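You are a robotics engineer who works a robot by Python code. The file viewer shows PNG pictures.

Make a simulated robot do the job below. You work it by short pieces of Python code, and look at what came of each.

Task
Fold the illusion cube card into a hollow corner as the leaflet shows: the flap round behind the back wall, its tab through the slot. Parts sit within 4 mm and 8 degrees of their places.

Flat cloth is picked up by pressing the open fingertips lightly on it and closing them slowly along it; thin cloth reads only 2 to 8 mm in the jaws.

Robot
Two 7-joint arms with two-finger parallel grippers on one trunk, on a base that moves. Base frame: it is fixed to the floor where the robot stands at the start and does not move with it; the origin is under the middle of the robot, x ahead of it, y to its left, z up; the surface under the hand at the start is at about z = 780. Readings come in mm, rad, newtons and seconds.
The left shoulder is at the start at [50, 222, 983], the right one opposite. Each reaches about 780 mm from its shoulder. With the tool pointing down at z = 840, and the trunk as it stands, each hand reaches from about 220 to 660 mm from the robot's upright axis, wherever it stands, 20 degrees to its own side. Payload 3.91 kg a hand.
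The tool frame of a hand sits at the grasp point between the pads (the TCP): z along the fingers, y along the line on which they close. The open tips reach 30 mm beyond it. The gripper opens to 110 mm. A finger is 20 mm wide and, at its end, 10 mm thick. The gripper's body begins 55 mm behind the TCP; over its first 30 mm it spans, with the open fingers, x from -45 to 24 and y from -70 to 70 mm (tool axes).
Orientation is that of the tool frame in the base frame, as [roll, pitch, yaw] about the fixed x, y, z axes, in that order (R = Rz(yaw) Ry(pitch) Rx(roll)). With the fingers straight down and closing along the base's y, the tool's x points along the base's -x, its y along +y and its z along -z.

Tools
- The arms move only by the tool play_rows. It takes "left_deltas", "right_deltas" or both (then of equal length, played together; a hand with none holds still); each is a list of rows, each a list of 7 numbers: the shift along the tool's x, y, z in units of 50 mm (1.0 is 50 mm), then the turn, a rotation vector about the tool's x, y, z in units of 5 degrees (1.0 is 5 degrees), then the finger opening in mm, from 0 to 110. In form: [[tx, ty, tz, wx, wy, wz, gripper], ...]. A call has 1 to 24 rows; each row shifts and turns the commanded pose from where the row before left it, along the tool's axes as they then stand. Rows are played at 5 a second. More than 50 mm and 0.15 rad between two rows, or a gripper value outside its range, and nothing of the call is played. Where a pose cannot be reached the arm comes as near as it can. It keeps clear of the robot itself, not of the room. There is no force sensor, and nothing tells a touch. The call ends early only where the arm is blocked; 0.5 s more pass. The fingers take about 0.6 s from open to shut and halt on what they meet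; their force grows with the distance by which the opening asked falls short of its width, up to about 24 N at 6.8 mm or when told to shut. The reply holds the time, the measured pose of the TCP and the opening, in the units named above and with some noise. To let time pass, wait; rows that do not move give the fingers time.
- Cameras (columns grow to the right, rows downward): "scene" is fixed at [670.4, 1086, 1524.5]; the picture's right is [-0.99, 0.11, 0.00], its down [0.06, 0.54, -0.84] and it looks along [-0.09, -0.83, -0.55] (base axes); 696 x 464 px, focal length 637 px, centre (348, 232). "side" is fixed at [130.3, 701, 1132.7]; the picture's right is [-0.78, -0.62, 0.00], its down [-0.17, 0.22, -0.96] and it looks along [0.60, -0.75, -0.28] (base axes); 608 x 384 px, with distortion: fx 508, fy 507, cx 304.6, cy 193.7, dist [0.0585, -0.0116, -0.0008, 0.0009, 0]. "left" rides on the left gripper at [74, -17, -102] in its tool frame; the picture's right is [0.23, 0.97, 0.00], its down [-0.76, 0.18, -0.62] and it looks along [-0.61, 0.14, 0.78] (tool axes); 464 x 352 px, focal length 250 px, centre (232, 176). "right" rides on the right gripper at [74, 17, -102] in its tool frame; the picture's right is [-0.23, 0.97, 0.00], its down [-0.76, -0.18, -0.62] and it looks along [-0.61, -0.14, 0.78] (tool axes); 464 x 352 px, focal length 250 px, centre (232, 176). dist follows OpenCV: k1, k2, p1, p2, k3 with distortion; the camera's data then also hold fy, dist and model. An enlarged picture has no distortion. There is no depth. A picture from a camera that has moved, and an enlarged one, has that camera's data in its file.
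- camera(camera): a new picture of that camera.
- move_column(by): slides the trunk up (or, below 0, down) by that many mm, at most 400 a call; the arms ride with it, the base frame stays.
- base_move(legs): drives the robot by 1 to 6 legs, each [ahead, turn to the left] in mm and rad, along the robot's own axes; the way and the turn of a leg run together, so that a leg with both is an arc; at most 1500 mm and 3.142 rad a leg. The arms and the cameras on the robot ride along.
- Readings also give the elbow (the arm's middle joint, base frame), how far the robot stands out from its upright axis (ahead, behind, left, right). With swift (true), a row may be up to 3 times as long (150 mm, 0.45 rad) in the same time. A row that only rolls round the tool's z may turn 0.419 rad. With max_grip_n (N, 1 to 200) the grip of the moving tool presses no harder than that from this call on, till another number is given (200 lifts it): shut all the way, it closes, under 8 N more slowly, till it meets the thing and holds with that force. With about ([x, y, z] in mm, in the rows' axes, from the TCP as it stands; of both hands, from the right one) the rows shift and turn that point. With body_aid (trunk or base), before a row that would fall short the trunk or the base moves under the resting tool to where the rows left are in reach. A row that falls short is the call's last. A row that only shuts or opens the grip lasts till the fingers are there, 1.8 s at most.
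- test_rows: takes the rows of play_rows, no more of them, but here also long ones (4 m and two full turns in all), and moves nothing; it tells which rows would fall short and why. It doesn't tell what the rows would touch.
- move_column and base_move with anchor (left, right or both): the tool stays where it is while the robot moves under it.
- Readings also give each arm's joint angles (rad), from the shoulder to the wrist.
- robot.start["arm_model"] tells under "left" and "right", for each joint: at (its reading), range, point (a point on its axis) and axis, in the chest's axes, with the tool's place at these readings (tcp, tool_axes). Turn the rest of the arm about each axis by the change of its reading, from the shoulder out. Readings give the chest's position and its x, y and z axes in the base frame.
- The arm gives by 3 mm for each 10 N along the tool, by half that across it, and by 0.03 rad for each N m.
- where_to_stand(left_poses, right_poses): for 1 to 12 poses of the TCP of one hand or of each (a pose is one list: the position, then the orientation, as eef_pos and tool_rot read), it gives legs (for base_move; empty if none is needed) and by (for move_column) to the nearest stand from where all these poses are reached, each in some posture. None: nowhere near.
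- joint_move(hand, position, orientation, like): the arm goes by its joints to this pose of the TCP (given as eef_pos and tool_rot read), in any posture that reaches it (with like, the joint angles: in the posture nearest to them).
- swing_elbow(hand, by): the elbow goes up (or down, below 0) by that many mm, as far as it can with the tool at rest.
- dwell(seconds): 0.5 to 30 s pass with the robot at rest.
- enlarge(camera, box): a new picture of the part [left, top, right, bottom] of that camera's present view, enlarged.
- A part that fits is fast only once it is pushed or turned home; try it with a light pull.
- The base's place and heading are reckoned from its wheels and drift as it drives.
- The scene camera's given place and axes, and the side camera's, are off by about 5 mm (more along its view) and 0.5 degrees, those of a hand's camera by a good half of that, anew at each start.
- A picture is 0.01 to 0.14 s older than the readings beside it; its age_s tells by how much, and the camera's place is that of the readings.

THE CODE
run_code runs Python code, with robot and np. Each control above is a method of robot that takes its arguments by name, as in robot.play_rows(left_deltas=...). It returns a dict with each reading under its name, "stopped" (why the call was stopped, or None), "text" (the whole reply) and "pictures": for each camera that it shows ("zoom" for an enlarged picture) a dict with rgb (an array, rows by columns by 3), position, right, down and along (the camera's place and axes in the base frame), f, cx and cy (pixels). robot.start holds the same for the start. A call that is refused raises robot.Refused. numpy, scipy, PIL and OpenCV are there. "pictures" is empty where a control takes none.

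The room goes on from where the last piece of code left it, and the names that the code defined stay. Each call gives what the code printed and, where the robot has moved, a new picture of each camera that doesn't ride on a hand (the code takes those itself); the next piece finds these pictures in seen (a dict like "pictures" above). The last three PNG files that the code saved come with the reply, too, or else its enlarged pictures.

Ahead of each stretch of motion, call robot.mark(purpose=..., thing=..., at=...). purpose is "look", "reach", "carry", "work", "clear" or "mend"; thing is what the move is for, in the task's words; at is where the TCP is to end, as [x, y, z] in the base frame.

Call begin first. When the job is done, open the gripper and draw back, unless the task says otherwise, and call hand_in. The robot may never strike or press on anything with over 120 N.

Request:
begin()

```text
The code runs in /workdir/runs/start0.
t: 0.0
left_eef_pos: [355.7, 312.5, 1068.3]
left_tool_rot: [-3.14, 0.001, -3.141]
left_opening: 109.9
left_joint angles: [-0.197, 2.299, 0.644, 1.677, -0.803, 1.784, -2.632]
left_elbow: [107.7, 433.6, 1185.5]
right_eef_pos: [391.5, -94.3, 1042.9]
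right_tool_rot: [3.142, 0.0, 3.141]
right_opening: 110.3
right_joint angles: [2.0, 0.452, -1.292, 1.569, -1.145, 2.011, -1.871]
right_elbow: [298.6, -334.5, 1103.1]
trunk travel left (down, up): [-225.0, 257.0]
robot x, y, heading: [0.9, 0.9, -0.0]
stands out: [437.0, 293.0, 510.0, 403.0]
chest position: [-0.2, 0.3, 983.4]
chest axes: [[1.0, 0.0, 0.0], [0.0, 1.0, 0.0], [0.0, 0.0, 1.0]]
at 0 s; pictures: scene, side
```

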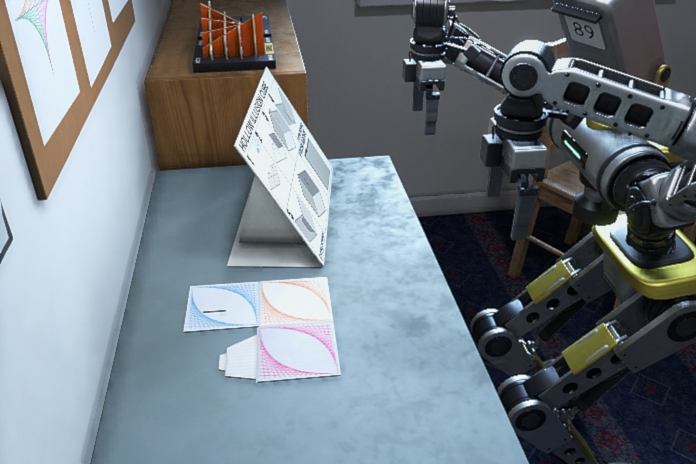

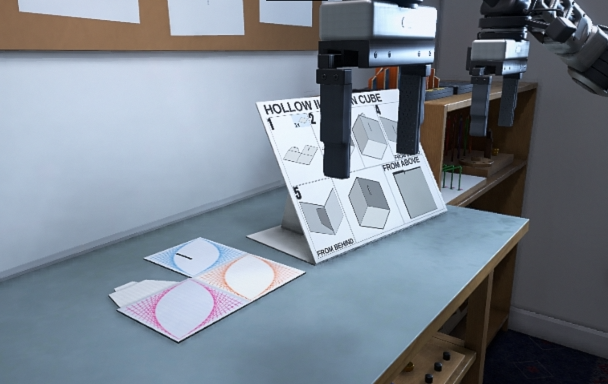

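```python
from PIL import Image
import json
def save(p,name):
    Image.fromarray(p['rgb']).save(name)
print(robot.start.keys())
print(robot.start['arm_model'])
r=robot.enlarge(camera='side',box=[250,80,450,270]); print(r['text']); save(r['pictures']['zoom'],'a.png'); print(r['pictures']['zoom']['rgb'].shape)
r=robot.enlarge(camera='scene',box=[170,260,360,400]); save(r['pictures']['zoom'],'b.png')
r=robot.enlarge(camera='side',box=[95,220,315,355]); save(r['pictures']['zoom'],'c.png')
```

```text
dict_keys(['stopped', 'text', 't', 'left_eef_pos', 'left_tool_rot', 'left_opening', 'left_joint angles', 'left_elbow', 'right_eef_pos', 'right_tool_rot', 'right_opening', 'right_joint angles', 'right_elbow', 'trunk travel left (down, up)', 'robot x, y, heading', 'stands out', 'chest position', 'chest axes', 'pictures', 'arm_model'])
{'left': {'at': [-0.19792, 2.29895, 0.64333, 1.67674, -0.80303, 1.78355, -2.63283], 'range': [[-1.15192, 2.96706], [-0.40143, 2.56563], [-2.56563, 2.56563], [0.03491, 2.51327], [-2.86234, 2.86234], [-2.00713, 2.00713], [-3.00197, 3.00197]], 'point': [[50.0, 157.8, 0.0], [50.0, 222.2, 0.0], [61.7, 288.9, 58.3], [106.4, 436.4, 199.8], [189.5, 406.5, 232.8], [356.7, 313.3, 274.2], [356.7, 313.3, 219.2]], 'axis': [[0.0, -1.0, 0.0], [0.9805, 0.0, -0.1966], [-0.1308, -0.7464, -0.6525], [0.4708, 0.5325, -0.7035], [-0.8538, 0.4759, -0.2111], [0.487, 0.8734, -0.0003], [0.0001, 0.0002, 1.0]], 'slides': [False, False, False, False, False, False, False], 'tcp': [356.7, 313.3, 84.2], 'tool_axes': [[-1.0, -0.0002, 0.0001], [-0.0002, 1.0, -0.0002], [-0.0001, -0.0002, -1.0]]}, 'right': {'at': [2.00032, 0.45169, -1.29224, 1.56957, -1.14424, 2.00992, -1.87117], 'range': [[-1.15192, 2.96706], [-0.40143, 2.56563], [-2.56563, 2.56563], [0.03491, 2.51327], [-2.86234, 2.86234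], [-2.00713, 2.00713], [-3.00197, 3.00197]], 'point': [[50.0, -157.8, 0.0], [50.0, -222.2, 0.0], [123.0, -261.2, 33.5], [298.8, -334.8, 120.0], [339.8, -263.9, 166.7], [392.3, -94.6, 250.0], [392.3, -94.6, 195.0]], 'axis': [[0.0, -1.0, 0.0], [0.4165, 0.0, -0.9091], [0.818, -0.4364, 0.3747], [-0.5095, -0.2474, 0.8241], [0.268, 0.8645, 0.4253], [-0.9552, 0.296, 0.0003], [-0.0003, 0.0001, -1.0]], 'slides': [False, False, False, False, False, False, False], 'tcp': [392.3, -94.6, 60.0], 'tool_axes': [[-1.0, 0.0001, 0.0003], [0.0001, 1.0, 0.0001], [-0.0003, 0.0001, -1.0]]}}
2.02 times; it has an f, cx and cy of its own
(384, 608, 3)
at 0 s; pictures: a.png, b.png, c.png
```

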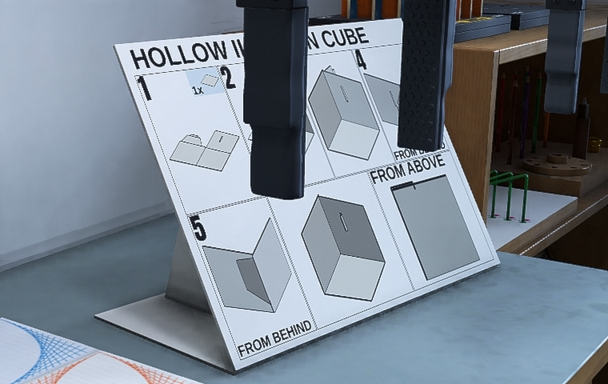

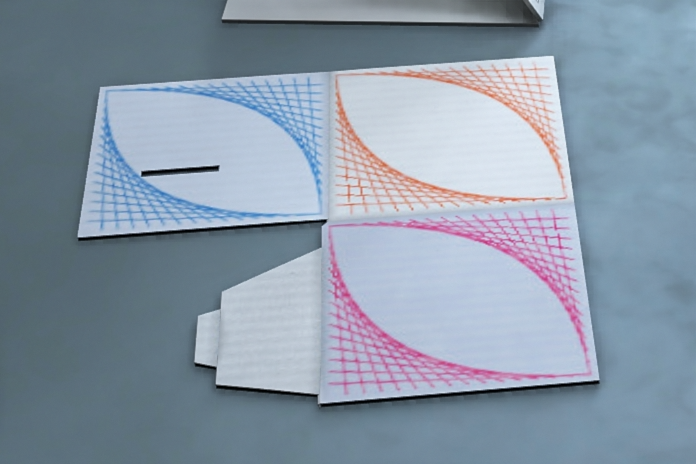

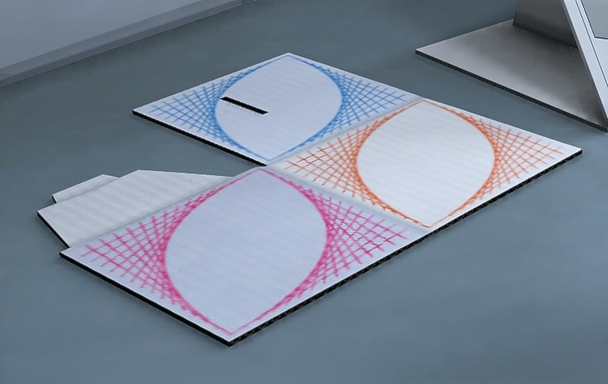

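```python
L=robot.camera(camera='left')['pictures']['left']; R_=robot.camera(camera='right')['pictures']['right']
save(L,'a.png'); save(R_,'b.png')
for k in L:
    if k!='rgb': print(k,L[k],R_[k])
r=robot.enlarge(camera='scene',box=[220,60,350,275]); save(r['pictures']['zoom'],'c.png')
```

```text
position [ 283.9  296.3 1169.7] [ 319.5  -76.9 1144.6]
right [-2.271e-01  9.739e-01 -2.000e-04] [0.2275 0.9737 0.003 ]
down [0.7617 0.1778 0.6231] [ 0.7611 -0.1797  0.6234]
along [ 0.6068  0.1414 -0.7822] [ 0.6075 -0.1395 -0.7819]
f 250.4 250.4
cx 232.0 232.0
cy 176.0 176.0
age_s 0.04 0.024
at 0 s; pictures: a.png, b.png, c.png
```

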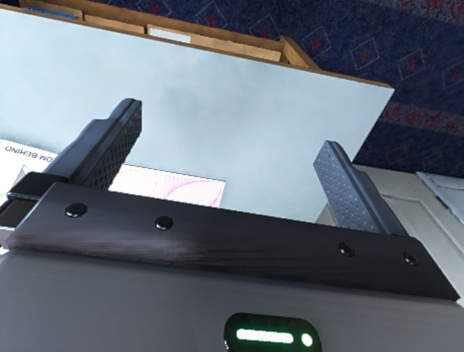

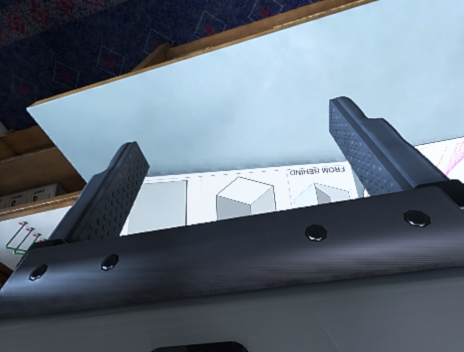

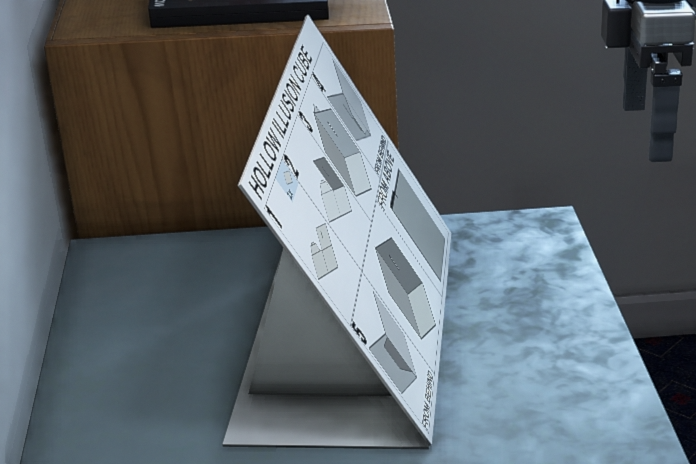

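```python
import cv2
def proj(p,P):
    P=np.atleast_2d(np.array(P,float))-np.array(p['position'])
    z=P@np.array(p['along'])
    return np.stack([p['cx']+p['f']*(P@np.array(p['right']))/z, p['cy']+p['f']*(P@np.array(p['down']))/z],-1)
def ray(p,uv):
    d=np.array(p['along'])+np.array(p['right'])*(uv[0]-p['cx'])/p['f']+np.array(p['down'])*(uv[1]-p['cy'])/p['f']
    return np.array(p['position'],float),d/np.linalg.norm(d)
def onz(p,uv,z):
    o,d=ray(p,uv); return o+d*(z-o[2])/d[2]
def tri(lst):
    A=np.zeros((3,3));b=np.zeros(3)
    for p,uv in lst:
        o,d=ray(p,uv);M=np.eye(3)-np.outer(d,d);A+=M;b+=M@o
    X=np.linalg.solve(A,b)
    return X,[np.round(proj(p,X)[0]-np.array(uv),1) for p,uv in lst]
def zoom(cam,box):
    return robot.enlarge(camera=cam,box=list(box))['pictures']['zoom']
zs=zoom('side',[250,80,450,270]); zc=zoom('scene',[220,60,350,275])
print({k:v for k,v in zs.items() if k!='rgb'}); print({k:v for k,v in zc.items() if k!='rgb'})
# leaflet corners
TL,e=tri([(zs,(113,44)),(zc,(239,184))]);print(TL,e)
BL,e=tri([(zs,(236,371)),(zc,(429,445))]);print(BL,e)
BR,e=tri([(zs,(500,262)),(zc,(451,231))]);print(BR,e)
TR=TL+BR-BL;print(TR,proj(zc,TR))
```

```text
{'position': array([ 130.3,  701. , 1132.7]), 'right': array([-0.7843, -0.6204,  0.    ]), 'down': array([-0.1706,  0.2157, -0.9615]), 'along': array([ 0.5964, -0.7541, -0.275 ]), 'f': 1027.8, 'cx': 212.8, 'cy': 229.4, 'age_s': 0.087}
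{'position': array([ 670.4, 1086. , 1524.5]), 'right': array([-0.9945,  0.1051,  0.    ]), 'down': array([ 0.0575,  0.5436, -0.8374]), 'along': array([-0.088 , -0.8327, -0.5467]), 'f': 1375.6, 'cx': 484.0, 'cy': 371.2, 'age_s': 0.113}
[ 761.09993841   45.3384753  1039.9838835 ] [array([-1.1,  2. ]), array([ 0.6, -2.3])]
[612.76229301  61.33372975 776.97590086] [array([-1.3,  2.6]), array([ 0.3, -2.5])]
[ 556.77667681 -352.64954327  781.23241833] [array([-0.8,  1.4]), array([ 0.4, -1.4])]
[ 705.11432221 -368.64479772 1044.24040097] [[308.72194878   9.63905955]]
at 0 s; pictures: 008_zoom.png, 009_zoom.png
```

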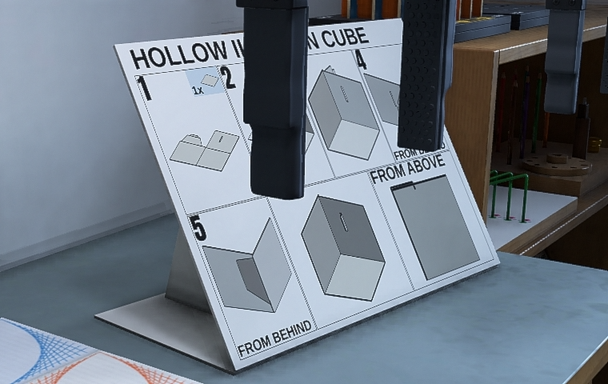

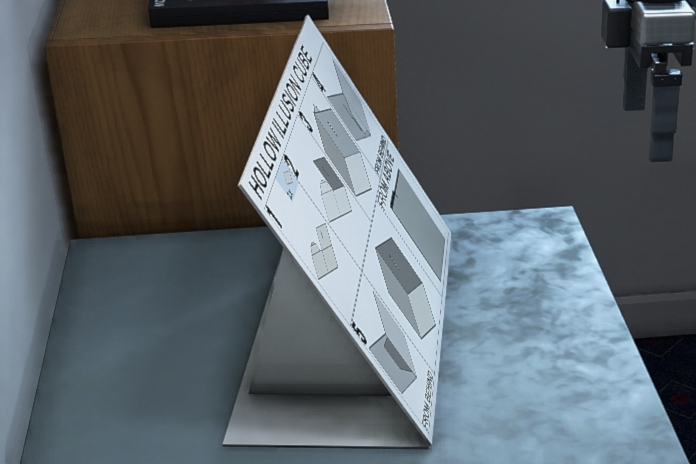

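```python
def mosaic(cam,O,U,V,w,h,s,boxes):
    # O + u*U + v*V ; u in 0..w, v in 0..h (mm) ; s px/mm
    uu,vv=np.meshgrid(np.arange(int(w*s))/s,np.arange(int(h*s))/s)
    P=O[None]+uu.reshape(-1,1)*U[None]+vv.reshape(-1,1)*V[None]
    out=np.zeros(uu.shape+(3,),np.float32);wt=np.zeros(uu.shape,np.float32)
    for b in boxes:
        z=zoom(cam,b) if not isinstance(b,dict) else b
        m=proj(z,P).astype(np.float32); mx=m[:,0].reshape(uu.shape)-0.5;my=m[:,1].reshape(uu.shape)-0.5
        H,W=z['rgb'].shape[:2]
        im=cv2.remap(z['rgb'],mx,my,cv2.INTER_CUBIC).astype(np.float32)
        k=np.clip(np.minimum(np.minimum(mx,W-1-mx),np.minimum(my,H-1-my))-2,0,30)
        out+=im*k[...,None];wt+=k
    return np.clip(out/np.maximum(wt,1e-6)[...,None],0,255).astype(np.uint8)
U=(BR-BL);w=np.linalg.norm(U);U/=w;V=(BL-TL);h=np.linalg.norm(V);V/=h
bs=[[x,y,x+101,y+64] for x in (245,330,360) for y in (85,130,175,205)]
m1=mosaic('side',TL-10*U-10*V,U,V,w+20,h+20,3,bs)
bc=[[225,y,341,y+77] for y in (60,110,160,195)]
m2=mosaic('scene',TL-10*U-10*V,U,V,w+20,h+20,3,bc)
Image.fromarray(m1).save('a.png');Image.fromarray(m2).save('b.png')
```

```text
at 0 s; pictures: a.png, b.png
```

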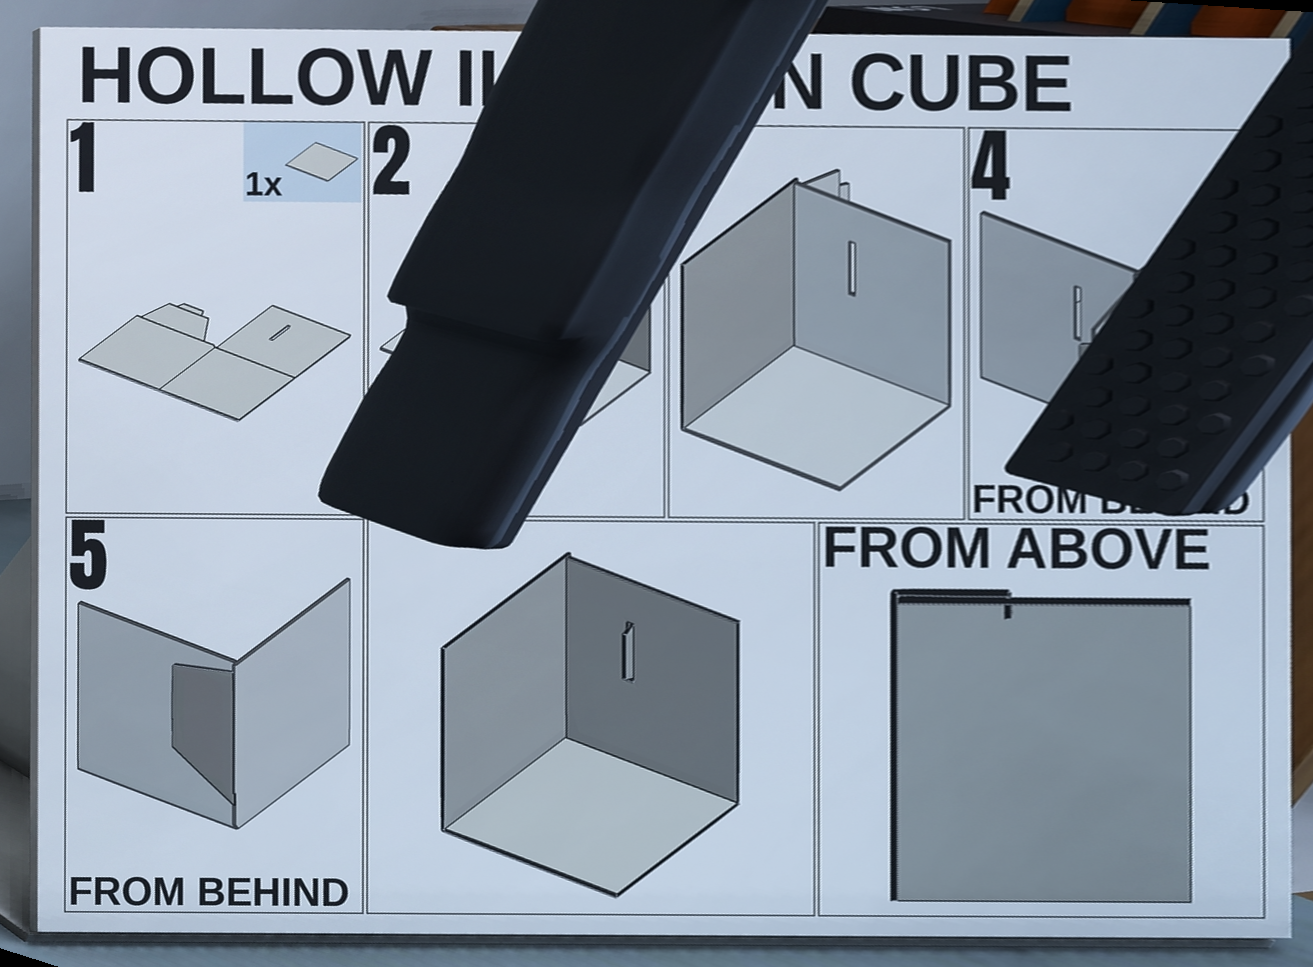

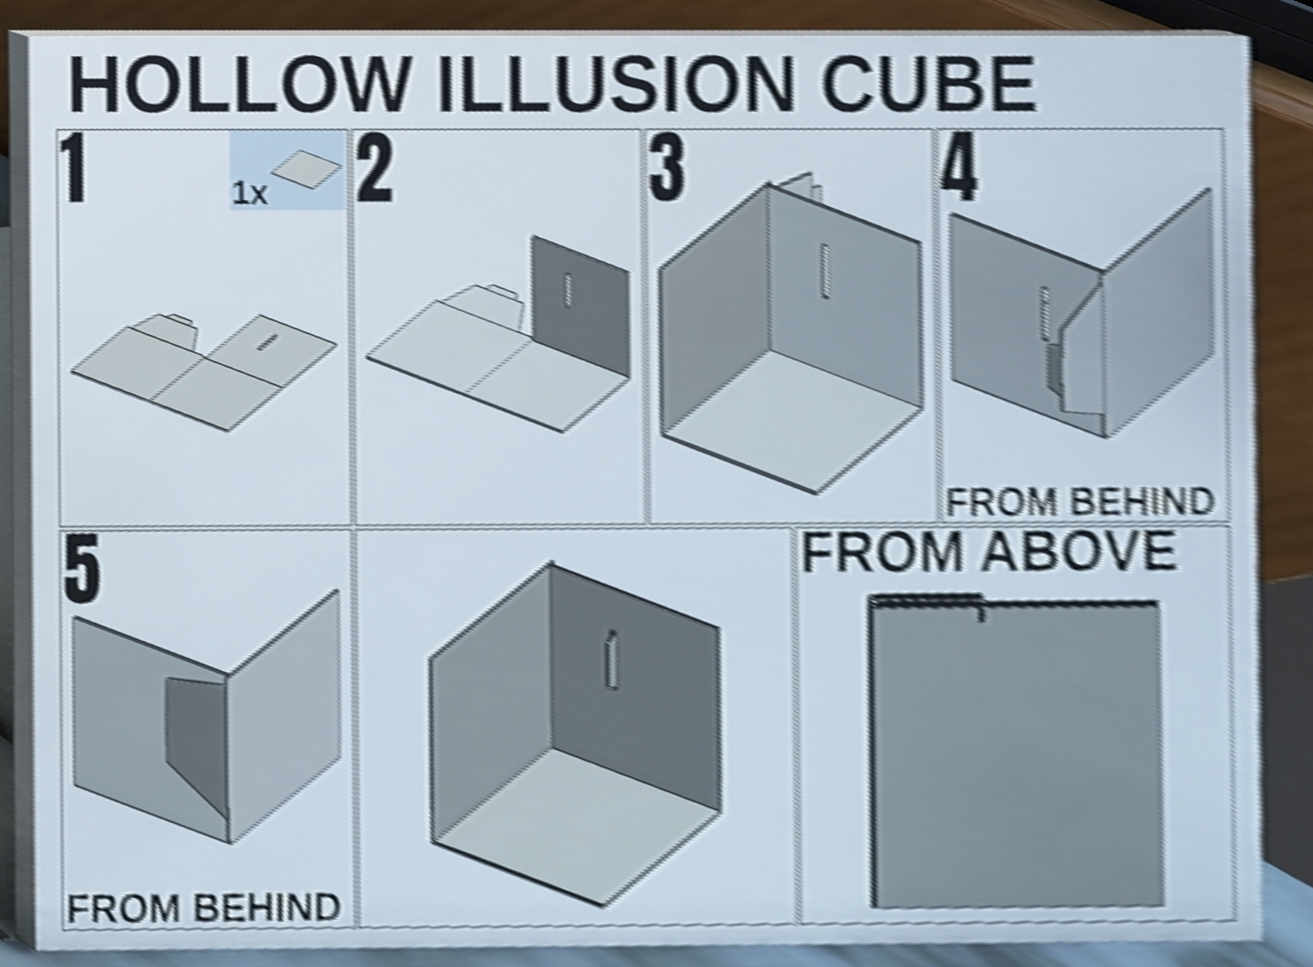

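```python
z1=zoom('scene',[175,270,291,347]);z2=zoom('scene',[205,315,321,392]);z3=zoom('scene',[245,268,361,345]);z4=zoom('scene',[245,315,361,392])
save(z1,'a.png');save(z2,'b.png');save(z4,'c.png')
```

```text
at 0 s; pictures: a.png, b.png, c.png
```

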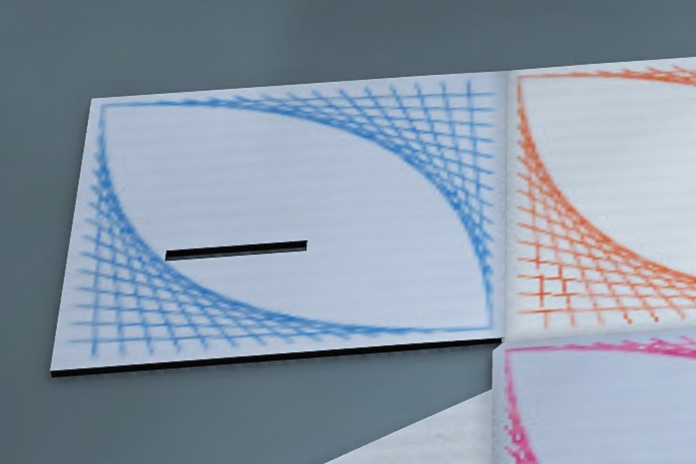

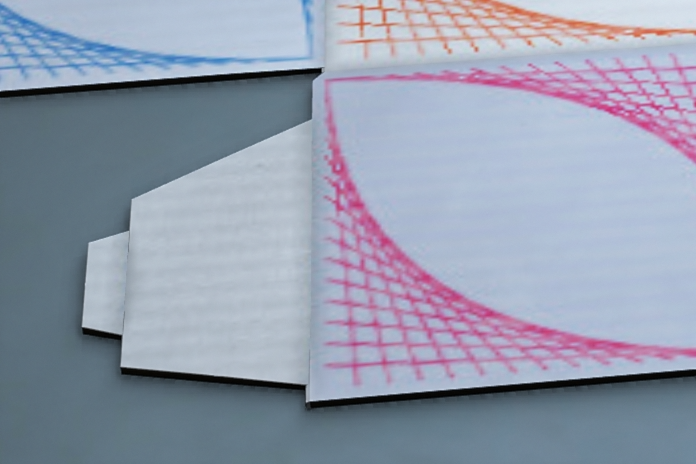

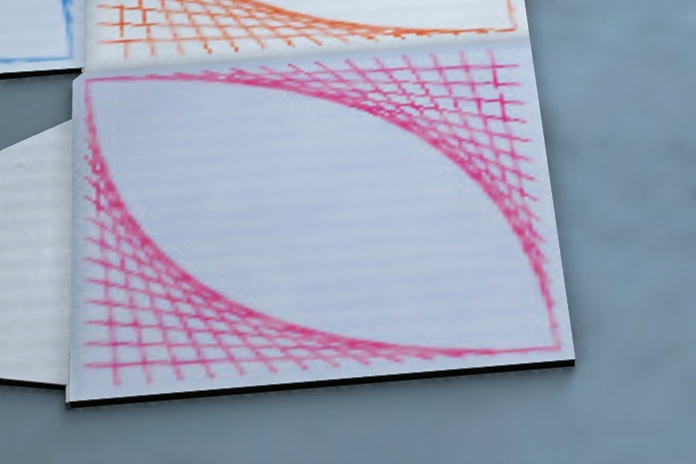

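```python
s1=zoom('side',[100,270,201,334]);s2=zoom('side',[135,230,236,294]);s3=zoom('side',[210,240,311,304]);s4=zoom('side',[140,285,241,349])
save(s1,'d.png');save(s2,'e.png');save(s3,'f.png')
```

```text
at 0 s; pictures: d.png, e.png, f.png
```

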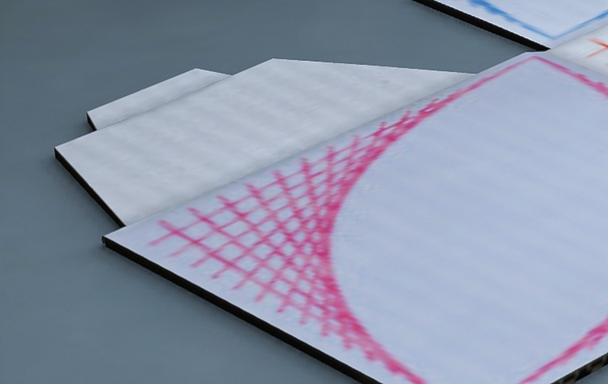

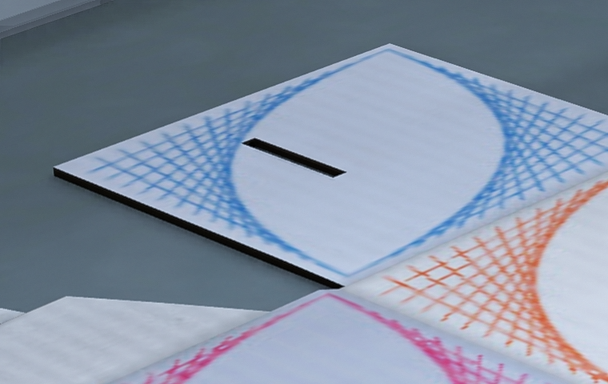

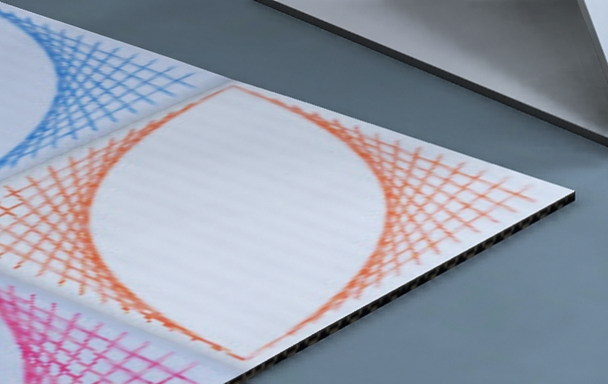

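```python
save(z3,'a.png');save(s4,'b.png')
np.set_printoptions(precision=1,suppress=True,linewidth=150)
pts={
'blue_far_right':[(z1,(92,98.5)),(s2,(390,43.5))],
'blue_far_left':[(z1,(51,370.5)),(s2,(54,167.5))],
'slot_a':[(z1,(166.5,251)),(s2,(254,138))],
'slot_b':[(z1,(165,261)),(s2,(243,143))],
'slot_c':[(z1,(307,240)),(s2,(347,172))],
'slot_d':[(z1,(307,250)),(s2,(335,177))],
'pink_far_left':[(z2,(309,402)),(s1,(102,236))],
'flap_top':[(z2,(121,367.5)),(s1,(55,147))],
'flap_bot':[(z2,(132,198.5)),(s1,(275,59))],
'tab_top':[(z2,(82.5,327)),(s1,(87,112))],
'tab_bot':[(z2,(88.5,242)),(s1,(196,68.5))],
}
for k,v in pts.items():
    X,e=tri(v);print(k,X,e)
```

```text
blue_far_right [867.8  98.5 776.2] [array([ 0.6, -6.9]), array([-3.5,  6.3])]
blue_far_left [866.9 226.6 776. ] [array([ 0.2, -7.2]), array([-3.9,  6.6])]
slot_a [838.  176.6 776.4] [array([ 0.4, -7.1]), array([-3.8,  6.7])]
slot_b [838.2 180.7 776. ] [array([ 0.4, -7.4]), array([-3.9,  6.9])]
slot_c [796.3 175.8 776.2] [array([ 0.4, -7. ]), array([-3.8,  6.8])]
slot_d [796.  180.4 776.3] [array([ 0.4, -7.1]), array([-3.8,  6.9])]
pink_far_left [739.2 358.8 776.4] [array([-0.4, -7.5]), array([-4.7,  7.9])]
flap_top [789.2 340.5 776.2] [array([-0.3, -8.1]), array([-5. ,  8.1])]
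flap_bot [789.7 275.6 775.9] [array([ 0. , -7.2]), array([-4.1,  7.1])]
tab_top [800.3 324.6 776.2] [array([-0.2, -7.7]), array([-4.6,  7.5])]
tab_bot [800.7 292.3 776.3] [array([-0. , -6.9]), array([-4. ,  6.8])]
at 0 s; pictures: a.png, b.png
```

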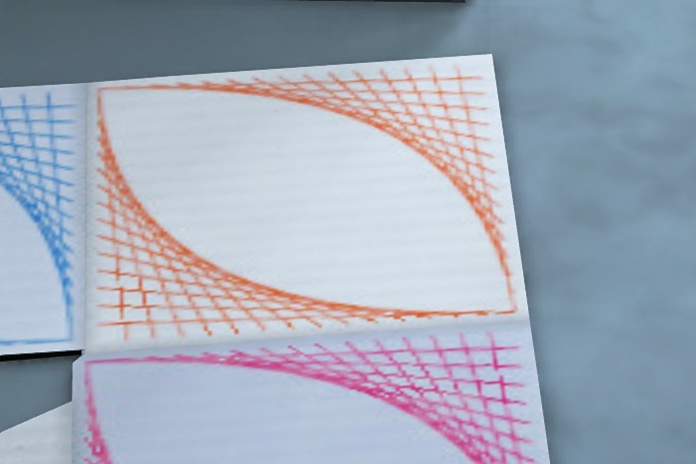

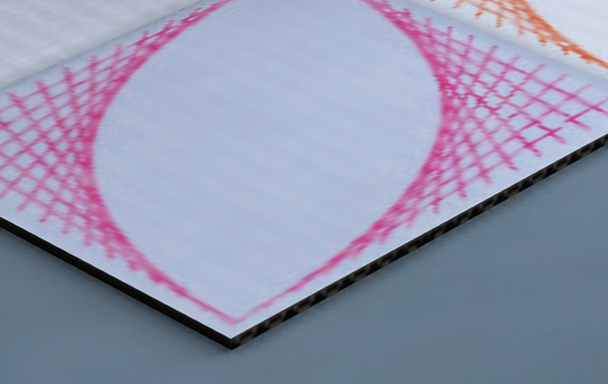

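```python
pts2={'orange_near_right':[(z3,(492,54.5)),(s3,(576,191))],
'pink_near_left':[(z4,(574.5,359.5)),(s4,(231.5,337))],
'pink_near_left_bot':[(z4,(574.5,366)),(s4,(231.5,349))]}
for k,v in pts2.items():
    X,e=tri(v);print(k,X,e)
SC=robot.camera(camera='scene')['pictures']['scene']
for uv in [(389,155),(530,464),(157,170),(92,464)]: print(onz(SC,uv,773))
fa=zoom('scene',[475,170,591,247]);fb=zoom('side',[300,110,440,198]);fc=zoom('scene',[380,70,496,147]);fd=zoom('side',[450,85,551,149])
Image.fromarray(np.vstack([fa['rgb'],fc['rgb']])).save('a.png');Image.fromarray(np.vstack([fb['rgb'],fd['rgb']])).save('b.png')
```

```text
orange_near_right [606.7  97.1 776.6] [array([ 0.7, -6.7]), array([-3.9,  7.5])]
pink_near_left [605.2 357.3 776.4] [array([-0.6, -8.1]), array([-5.4, 10. ])]
pink_near_left_bot [605.3 357.4 773.8] [array([-0.6, -7.4]), array([-4.9,  9.1])]
[ 402.4 -417.9  773. ]
[360.6 552.2 773. ]
[1000.6 -395.3  773. ]
[963.7 488.5 773. ]
at 0 s; pictures: a.png, b.png
```

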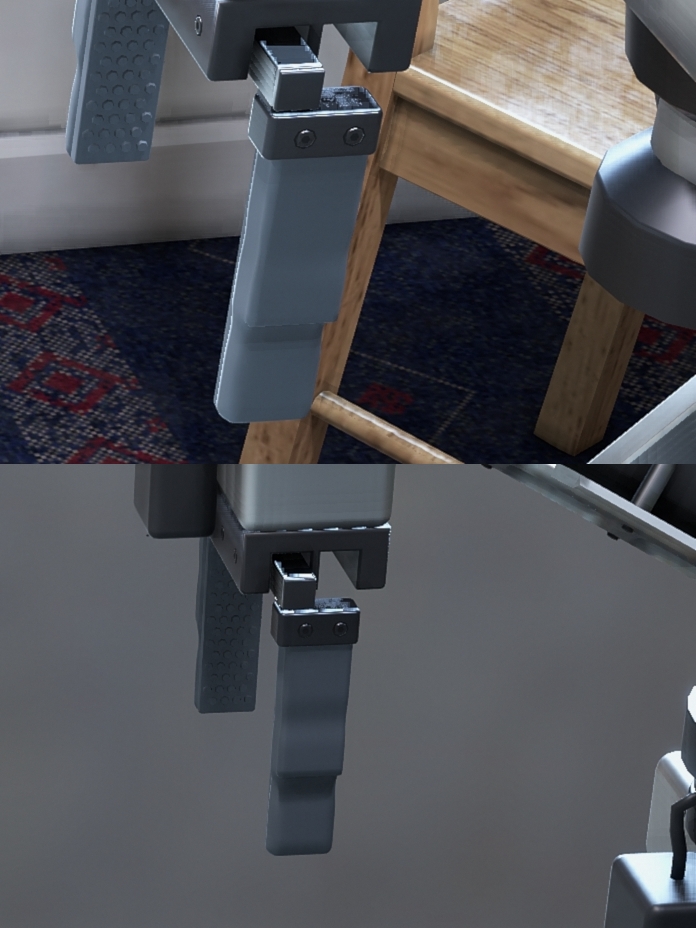

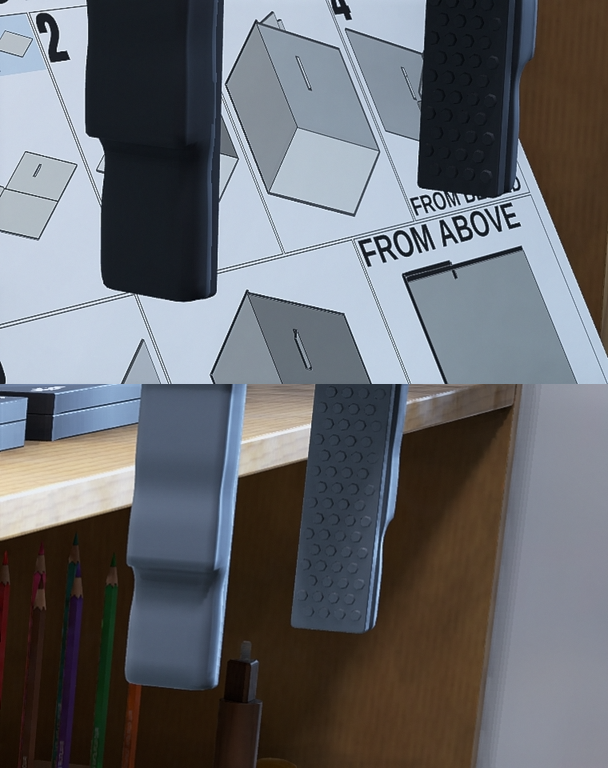

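```python
a=zoom('left',[90,85,167,143]);b=zoom('left',[295,130,372,188])
Image.fromarray(np.hstack([a['rgb'],b['rgb']])).save('a.png')
c=zoom('side',[305,135,375,185]);d=zoom('side',[380,115,450,165])
Image.fromarray(np.clip(np.hstack([c['rgb'],d['rgb']]).astype(float)**0.6*12,0,255).astype(np.uint8)).save('b.png')
save(zoom('scene',[440,220,696,464]),'c.png')
for uv in [(472,335),(500,400)]:
    print([onz(SC,uv,z) for z in (100,200,300,400)])
print(robot.where_to_stand(left_poses=[[812,170,810,np.pi,0,np.pi/2]])['text'])
```

```text
[array([ 101.9, -427. ,  100. ]), array([ 141.8, -320.8,  200. ]), array([ 181.7, -214.6,  300. ]), array([ 221.6, -108.4,  400. ])]
[array([  95. , -147.2,  100. ]), array([135.4, -60.6, 200. ]), array([175.8,  25.9, 300. ]), array([216.2, 112.5, 400. ])]
legs: [[0.0, 0.785], [106.1, 0.0], [0.0, -1.833]]
by: 0.0
at 0 s; pictures: scene, side, a.png, b.png, c.png
```

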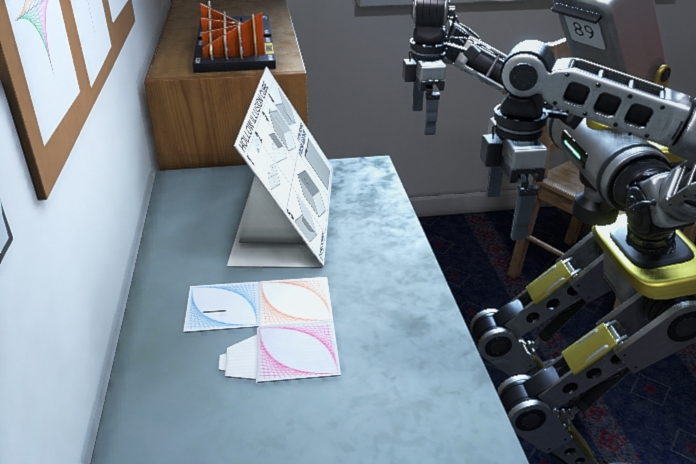

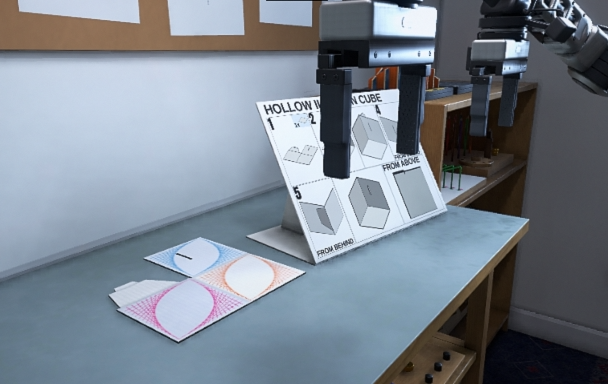

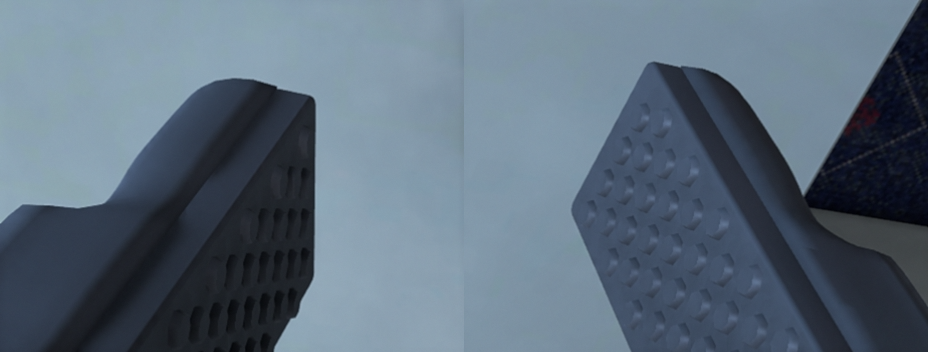

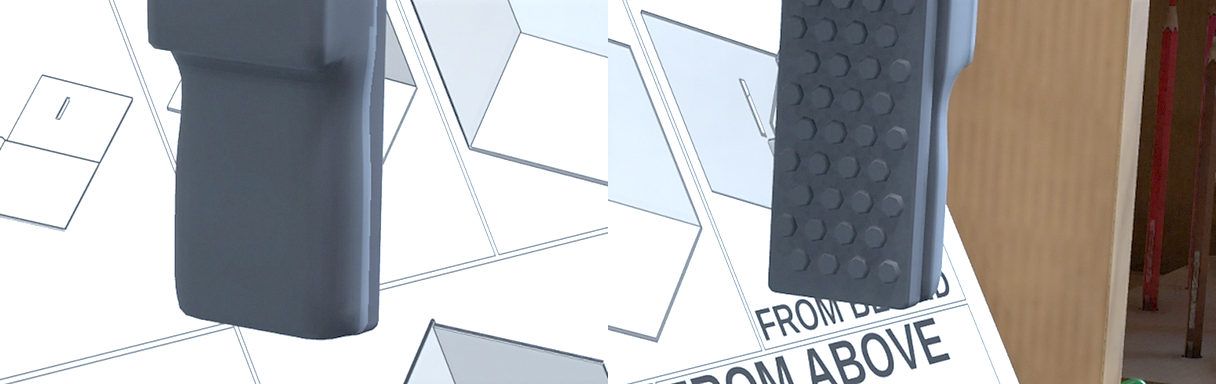

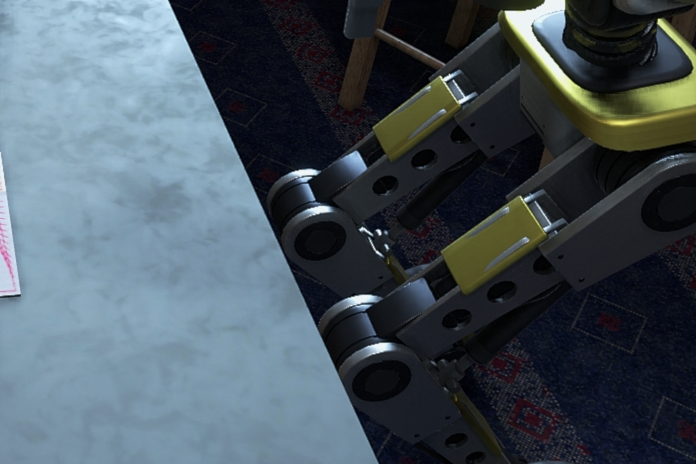

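```python
from scipy.spatial.transform import Rotation as Rot
from scipy.optimize import least_squares
st=robot.start
def pose(r,h): return np.array(r[h+'_eef_pos'],float),Rot.from_euler('xyz',r[h+'_tool_rot']).as_matrix()
pl,Rl=pose(st,'left');pr,Rr=pose(st,'right')
known=[ ('side',d,(161,289),pl+Rl@[-10,-55,30]),('side',d,(312,307),pl+Rl@[10,-55,30]),
 ('scene',fa,(71,163.5),pl+Rl@[-10,-55,30]),('scene',fa,(149,160.5),pl+Rl@[10,-55,30]),
 ('scene',fc,(197,248.5),pr+Rr@[-10,-55,30]),('scene',fc,(255,247),pr+Rr@[10,-55,30]),
 ('side',fd,(290,244),pr+Rr@[-10,-55,30]),('side',fd,(369,249),pr+Rr@[10,-55,30])]
for cam,p,uv,X in known: print(cam,proj(p,X)[0]-uv, np.linalg.norm(X-p['position'])/p['f'])
pairs={**pts,**pts2}
pairs.update({'TL':[(zc,(239,184)),(zs,(113,44))],'BL':[(zc,(429,445)),(zs,(236,371))],'BR':[(zc,(451,231)),(zs,(500,262))]})
CAL={'scene':np.zeros(6),'side':np.zeros(6)}
def corr(p,c):
    q=dict(p);Rm=Rot.from_rotvec(np.radians(c[3:])).as_matrix()
    q['position']=np.array(p['position'])+c[:3]
    for k in('right','down','along'):q[k]=Rm@np.array(p[k])
    return q
def calib(known,pairs,planar):
    names=list(pairs)
    X0=np.array([tri(pairs[n])[0] for n in names])
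    def f(v):
        c={'scene':v[:6],'side':v[6:12]};zt=v[12];X=v[13:].reshape(-1,3);r=[]
        for k in c:r+=list(c[k][:3]/4)+list(c[k][3:]/0.35)
        for cam,p,uv,P in known:
            r+=list((proj(corr(p,c[cam]),P)[0]-uv)*np.linalg.norm(P-p['position'])/p['f']/0.8)
        for n,P in zip(names,X):
            for cam,(p,uv) in zip(('scene','side'),pairs[n]):
                r+=list((proj(corr(p,c[cam]),P)[0]-uv)/1.0)
            if n in planar:r.append((P[2]-zt)/0.2)
        return np.array(r)
    s=least_squares(f,np.r_[np.zeros(12),780,X0.ravel()])
    cov=np.linalg.inv(s.jac.T@s.jac)
    print('cost',s.cost,'zt',s.x[12],'sd',np.sqrt(np.diag(cov))[12:16])
    CAL['scene']=s.x[:6];CAL['side']=s.x[6:12]
    return dict(zip(names,s.x[13:].reshape(-1,3)))
planar=[n for n in pairs if n not in('TL','BL','BR','pink_near_left_bot')]
G=calib(known,pairs,planar)
np.set_printoptions(precision=2)
print(CAL)
for k,v in G.items():print(k,v)
```

```text
side [  4.2 -37.3] 0.1309511076627006
side [ -4.3 -36.5] 0.1286730198341495
scene [  7.4 -27.4] 0.2635012030589908
scene [  5.1 -28.4] 0.2651339221109133
scene [  6.1 -18. ] 0.3566049154888168
scene [  4.7 -18.8] 0.3576700465501011
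side [  1.  -13.5] 0.29515260827437095
side [ -3.2 -11.9] 0.2932415969218512
cost 7.201561087615976 zt 784.3836584297406 sd [1.  1.5 1.7 1. ]
{'scene': array([-1.63, -5.02,  4.13, -0.03,  0.04, -0.04]), 'side': array([-0.09, -0.75,  4.66,  0.08, -0.04,  0.06])}
blue_far_right [863.95 101.21 784.39]
blue_far_left [862.94 228.64 784.36]
slot_a [834.44 178.69 784.43]
slot_b [834.42 182.96 784.34]
slot_c [792.89 177.91 784.37]
slot_d [792.66 182.53 784.38]
pink_far_left [736.23 359.62 784.44]
flap_top [785.83 341.63 784.39]
flap_bot [786.2  277.31 784.31]
tab_top [796.89 325.83 784.41]
tab_bot [797.26 293.69 784.41]
orange_near_right [604.67  99.2  784.37]
pink_near_left [603.1  358.01 784.4 ]
pink_near_left_bot [603.09 358.17 781.81]
TL [ 758.54   47.34 1046.12]
BL [610.76  63.59 784.68]
BR [ 555.29 -348.59  788.44]
at 0 s; pictures: none, as the robot has not moved
```

```python
rr=robot.camera(camera='left'); print(rr.keys())
for p,uv,P in [(a,(314,96),[10,-55,30]),(a,(314,276),[-10,-55,30]),(b,(188,61),[10,55,30]),(b,(106,210),[-10,55,30])]:
    o,dd=ray(p,uv);o=Rl.T@(o-pl);dd=Rl.T@dd
    print(proj(p,pl+Rl@P)[0]-uv, 'on y plane',o+dd*(P[1]-o[1])/dd[1],'on x plane',o+dd*(P[0]-o[0])/dd[0])
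AM=st['arm_model']
def fk(h,q,chest=np.array([0,0,983.4]),allp=False):
    m=AM[h];Rm=np.eye(3);t=np.zeros(3);P=[]
    for i in range(7):
        p=np.array(m['point'][i]);P.append(Rm@p+t+chest)
        Ri=Rot.from_rotvec(np.array(m['axis'][i])/np.linalg.norm(m['axis'][i])*(q[i]-m['at'][i])).as_matrix()
        t=t+Rm@(p-Ri@p);Rm=Rm@Ri
    pos=Rm@np.array(m['tcp'])+t+chest;Ro=Rm@np.array(m['tool_axes']).T
    return (pos,Ro,P) if allp else (pos,Ro)
def ik(h,pos,Ro,q0,chest=np.array([0,0,983.4]),w=2.0):
    rg=np.array(AM[h]['range']);q0=np.clip(q0,rg[:,0]+.03,rg[:,1]-.03)
    def f(q):
        p,Rm=fk(h,q,chest);return np.r_[p-pos,200*Rot.from_matrix(Rm@Ro.T).as_rotvec(),w*(q-q0)]
    s=least_squares(f,q0,bounds=(rg[:,0]+.02,rg[:,1]-.02));r=f(s.x)
    return s.x,np.linalg.norm(r[:3]),np.degrees(np.linalg.norm(r[3:6])/200)
for h in('left','right'):
    P=fk(h,st[h+'_joint angles'],allp=True)[2];print(np.linalg.norm(P[3]-P[1]),np.linalg.norm(P[5]-P[3]))
```

```text
dict_keys(['stopped', 'text', 'taken', 'pictures'])
[-38.9  -12.28] on y plane [  3.66 -55.    42.66] on x plane [ 10.   -51.4   29.23]
[-37.52   2.79] on y plane [-17.02 -55.    43.32] on x plane [-10.   -51.94  31.87]
[-13.12  -5.42] on y plane [11.06 55.   27.18] on x plane [10.   56.25 29.43]
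[-14.52   3.74] on y plane [-7.71 55.   27.61] on x plane [-10.    57.06  31.34]
298.2995804373432 288.68505339449996
298.2954921080867 288.6837196175849
at 0 s; pictures: none, as the robot has not moved
```

```python
from scipy.interpolate import CubicSpline, PchipInterpolator
def RZ(a): return Rot.from_euler('z',a,degrees=True).as_matrix()
def RV(ax,a): ax=np.array(ax,float);return Rot.from_rotvec(np.radians(a)*ax/np.linalg.norm(ax)).as_matrix()
R0=np.diag([-1.,1,-1])
CMD={'left':[pl.copy(),R0.copy(),110.],'right':[pr.copy(),R0.copy(),110.]}
LAST=st
def torows(start,poses):
    p,Rm=start[0],start[1];rows=[]
    for q,Rq,g in poses:
        rows.append([float(v) for v in np.r_[Rm.T@(q-p)/50,np.degrees(Rot.from_matrix(Rm.T@Rq).as_rotvec())/5,g]]);p,Rm=q,Rq
    return rows
def smooth(start,wps,n,ease=True):
    W=[start]+list(wps)
    P=np.array([w[0] for w in W],float);V=np.array([Rot.from_matrix(start[1].T@w[1]).as_rotvec() for w in W]);Gp=np.array([w[2] for w in W],float)
    dd=np.sqrt(np.sum(np.diff(P,axis=0)**2,1)+(250*np.linalg.norm(np.diff(V,axis=0),axis=1))**2)+1e-3
    s=np.r_[0,np.cumsum(dd)];s/=s[-1]
    t=np.arange(1,n+1)/n
    if ease: t=0.35*t+0.65*(3*t**2-2*t**3)
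    f=PchipInterpolator(s,np.c_[P,V,Gp],axis=0)(t)
    return [(v[:3],start[1]@Rot.from_rotvec(v[3:6]).as_matrix(),float(np.clip(v[6],0,110))) for v in f]
def status(r):
    for h in('left','right'):
        p,Rm=pose(r,h)
        print(h,'pos',p,'err',p-CMD[h][0],'rot err',np.degrees(Rot.from_matrix(Rm@CMD[h][1].T).as_rotvec()),'open',r[h+'_opening'],'q',np.array(r[h+'_joint angles']),'elb',r[h+'_elbow'])
    print('t',r['t'],'stopped',r['stopped'],'chest',r['chest position'])
def play(left=None,right=None,test=False,quiet=False,**kw):
    global LAST
    a={}
    if left is not None:a['left_deltas']=torows(CMD['left'],left)
    if right is not None:a['right_deltas']=torows(CMD['right'],right)
    if test:
        for k,v in a.items():
            v=np.array(v);print(k,len(v),'max step',50*np.linalg.norm(v[:,:3],axis=1).max(),'max turn',np.radians(5*np.linalg.norm(v[:,3:6],axis=1).max()))
        r=robot.test_rows(**a);print(r['text']);return r
    r=robot.play_rows(**a,**kw);LAST=r
    if left is not None:CMD['left']=list(left[-1])
    if right is not None:CMD['right']=list(right[-1])
    if not quiet or r['stopped']:status(r)
    if r['stopped']:print(r['text'])
    return r
def C(cam,p): return corr(p,CAL[cam])
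SCc=C('scene',SC)
print([onz(SCc,uv,781) for uv in [(389,155),(530,464)]])
Rh=RZ(20)@RV([0,1,0],-42)@R0
print(Rh)
tipc=np.array([642,158,784.])
ph=tipc-Rh@[10,0,30]
print(ph)
w=[(np.array([470,70,985.]),RZ(10)@RV([0,1,0],-20)@R0,85),(np.array([565,142,880.]),RZ(19)@RV([0,1,0],-39)@R0,62),(ph+[0,0,14],Rh,60)]
app=smooth(CMD['right'],w,14)
drag=smooth((ph,Rh,60),[(ph+[-215,0,0],Rh,60)],9)
play(right=app+[(ph,Rh,60)]+drag,test=True)
q=np.array(st['right_joint angles'])
for p,Rm,g in app+drag:
    q,e1,e2=ik('right',p,Rm,q);print(p,q,round(e1,1),round(e2,1),fk('right',q,allp=True)[2][3])
```

```text
[array([ 400.32, -417.38,  781.  ]), array([359.53, 549.37, 781.  ])]
[[-0.7  -0.34  0.63]
 [-0.25  0.94  0.23]
 [-0.67  0.   -0.74]]
[630.12 153.68 812.99]
right_deltas 24 max step 39.83279346741697 max turn 0.10561979599004236
every row is in reach
[ 396.36  -78.37 1040.83] [ 2.01  0.41 -1.31  1.56 -1.17  1.98 -1.87] 0.0 0.0 [ 302.15 -323.3  1106.62]
[ 404.09  -55.35 1036.73] [ 2.01  0.35 -1.32  1.53 -1.21  1.94 -1.89] 0.0 0.0 [ 307.46 -305.69 1108.81]
[ 414.69  -27.52 1029.92] [ 2.    0.27 -1.34  1.49 -1.27  1.89 -1.9 ] 0.0 0.0 [ 312.95 -284.22 1109.85]
[ 428.1     2.67 1020.02] [ 2.    0.2  -1.37  1.44 -1.35  1.83 -1.93] 0.0 0.0 [ 317.8  -260.95 1108.94]
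[ 444.1    32.72 1007.07] [ 1.98  0.12 -1.4   1.39 -1.43  1.76 -1.96] 0.0 0.0 [ 321.71 -238.02 1105.47]
[462.25  60.2  991.66] [ 1.96  0.05 -1.44  1.33 -1.51  1.67 -2.  ] 0.0 0.0 [ 324.79 -217.49 1099.38]
[482.08  83.88 973.4 ] [ 1.93 -0.   -1.48  1.29 -1.61  1.58 -2.03] 0.0 0.0 [ 327.68 -201.27 1090.34]
[503.53 105.4  949.  ] [ 1.89 -0.04 -1.53  1.27 -1.71  1.46 -2.05] 0.0 0.0 [ 331.51 -189.71 1076.53]
[526.32 123.31 921.68] [ 1.83 -0.07 -1.58  1.24 -1.82  1.33 -2.06] 0.0 0.0 [ 335.32 -180.07 1059.55]
[549.81 136.35 895.25] [ 1.77 -0.11 -1.63  1.17 -1.91  1.21 -2.08] 0.0 0.0 [ 337.85 -169.94 1041.64]
[573.17 144.32 872.51] [ 1.72 -0.15 -1.67  1.07 -1.96  1.12 -2.12] 0.0 0.0 [ 338.31 -157.81 1024.75]
[596.39 149.5  853.04] [ 1.67 -0.2  -1.69  0.93 -1.98  1.04 -2.19] 0.0 0.0 [ 336.5  -143.08 1008.68]
[616.31 152.44 837.49] [ 1.62 -0.26 -1.7   0.78 -1.97  0.97 -2.28] 0.0 0.0 [ 332.47 -127.    994.62]
[630.12 153.68 826.99] [ 1.58 -0.31 -1.69  0.64 -1.96  0.93 -2.36] 0.0 0.0 [ 327.28 -112.22  984.46]
[616.97 153.68 812.99] [ 1.57 -0.27 -1.72  0.77 -2.01  0.93 -2.25] 0.0 0.0 [ 331.9  -124.71  981.37]
[595.76 153.68 812.99] [ 1.6  -0.21 -1.74  0.93 -2.05  0.97 -2.13] 0.0 0.0 [ 336.83 -140.38  987.31]
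[568.81 153.68 812.99] [ 1.62 -0.16 -1.75  1.1  -2.1   1.02 -2.01] 0.0 0.0 [ 340.25 -154.17  993.56]
[538.4  153.68 812.99] [ 1.64 -0.13 -1.76  1.26 -2.15  1.08 -1.89] 0.0 0.0 [ 342.22 -164.43  999.26]
[506.84 153.68 812.99] [ 1.65 -0.11 -1.76  1.4  -2.18  1.15 -1.78] 0.0 0.0 [ 343.09 -170.68 1004.03]
[476.43 153.68 812.99] [ 1.67 -0.1  -1.76  1.51 -2.21  1.21 -1.68] 0.0 0.0 [ 343.22 -173.14 1007.74]
[449.48 153.68 812.99] [ 1.68 -0.1  -1.76  1.61 -2.22  1.26 -1.61] 0.0 0.0 [ 342.91 -172.66 1010.41]
[428.27 153.68 812.99] [ 1.68 -0.11 -1.76  1.67 -2.23  1.31 -1.55] 0.0 0.0 [ 342.39 -170.6  1012.13]
[415.12 153.68 812.99] [ 1.68 -0.11 -1.76  1.71 -2.24  1.34 -1.51] 0.0 0.0 [ 341.94 -168.6  1013.04]
at 0 s; pictures: scene, side
```

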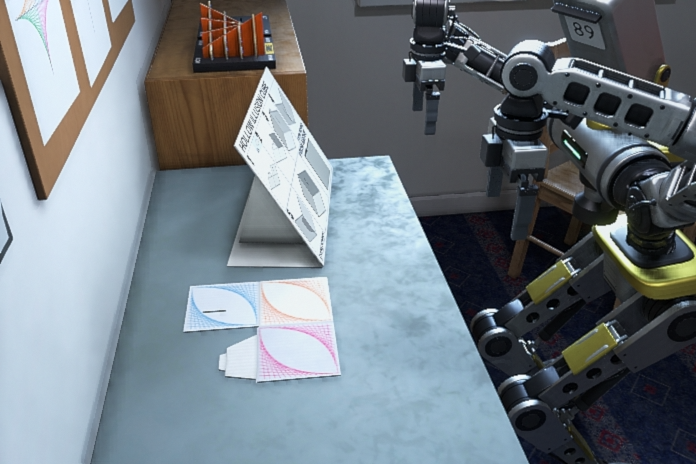

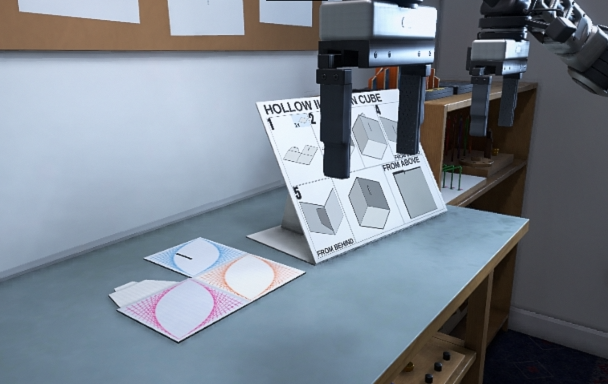

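```python
robot.mark(purpose='reach',thing='illusion cube card (base panel)',at=[float(v) for v in ph])
app=smooth(CMD['right'],w[:2]+[(ph+[0,0,10],Rh,60)],14)
r=play(right=app)
h1=robot.camera(camera='right')['pictures']['right'];save(h1,'a.png')
def box(cam,P,wd):
    base=SC if cam=='scene' else None
    if cam=='side':
        base={'position':zs['position'],'right':zs['right'],'down':zs['down'],'along':zs['along'],'f':508,'cx':304.6,'cy':193.7}
    if cam in('left','right'): base=robot.camera(camera=cam)['pictures'][cam]
    else: base=C(cam,base)
    W,H={'scene':(696,464),'side':(608,384)}.get(cam,(464,352))
    u,v=proj(base,P)[0];hh=wd*H/W
    l=np.clip(u-wd/2,0,W-wd);t=np.clip(v-hh/2,0,H-hh)
    return [float(l),float(t),float(l+wd),float(t+hh)]
def zat(cam,P,wd): return zoom(cam,box(cam,P,wd))
k1=zat('scene',tipc+[0,0,10],116);k2=zat('side',tipc+[0,0,10],101)
save(k1,'b.png');save(k2,'c.png')
p,Rm=pose(r,'right')
for P in ([10,30,30],[-10,30,30],[10,-30,30],[-10,-30,30]):
    X=p+Rm@P;print(P,X,proj(C('scene',k1),X),proj(C('side',k2),X))
```

```text
left pos [ 355.6  312.5 1068.4] err [-0.1  0.   0.1] rot err [-0.09 -0.06  0.03] open 109.9 q [-0.2   2.3   0.64  1.67 -0.8   1.78 -2.63] elb [103.8, 435.9, 1181.2]
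right pos [631.9 152.3 822.1] err [ 1.78 -1.38 -0.89] rot err [0.04 0.08 0.15] open 60.0 q [ 1.63 -0.32 -1.83  0.63 -1.81  0.87 -2.35] elb [329.1, -106.5, 992.0]
t 3.3 stopped None chest [-0.2, 0.8, 980.6]
[10, 30, 30] [633.4  184.84 793.14] [[381.48 287.77]] [[256.9  239.03]]
[-10, 30, 30] [647.37 189.95 806.5 ] [[334.41 266.92]] [[202.06 183.44]]
[10, -30, 30] [654.06 128.51 793.07] [[304.26 177.99]] [[344.25 147.83]]
[-10, -30, 30] [668.03 133.62 806.43] [[258.15 156.75]] [[292.9   95.96]]
at 3 s; pictures: scene, side, a.png, b.png, c.png
```

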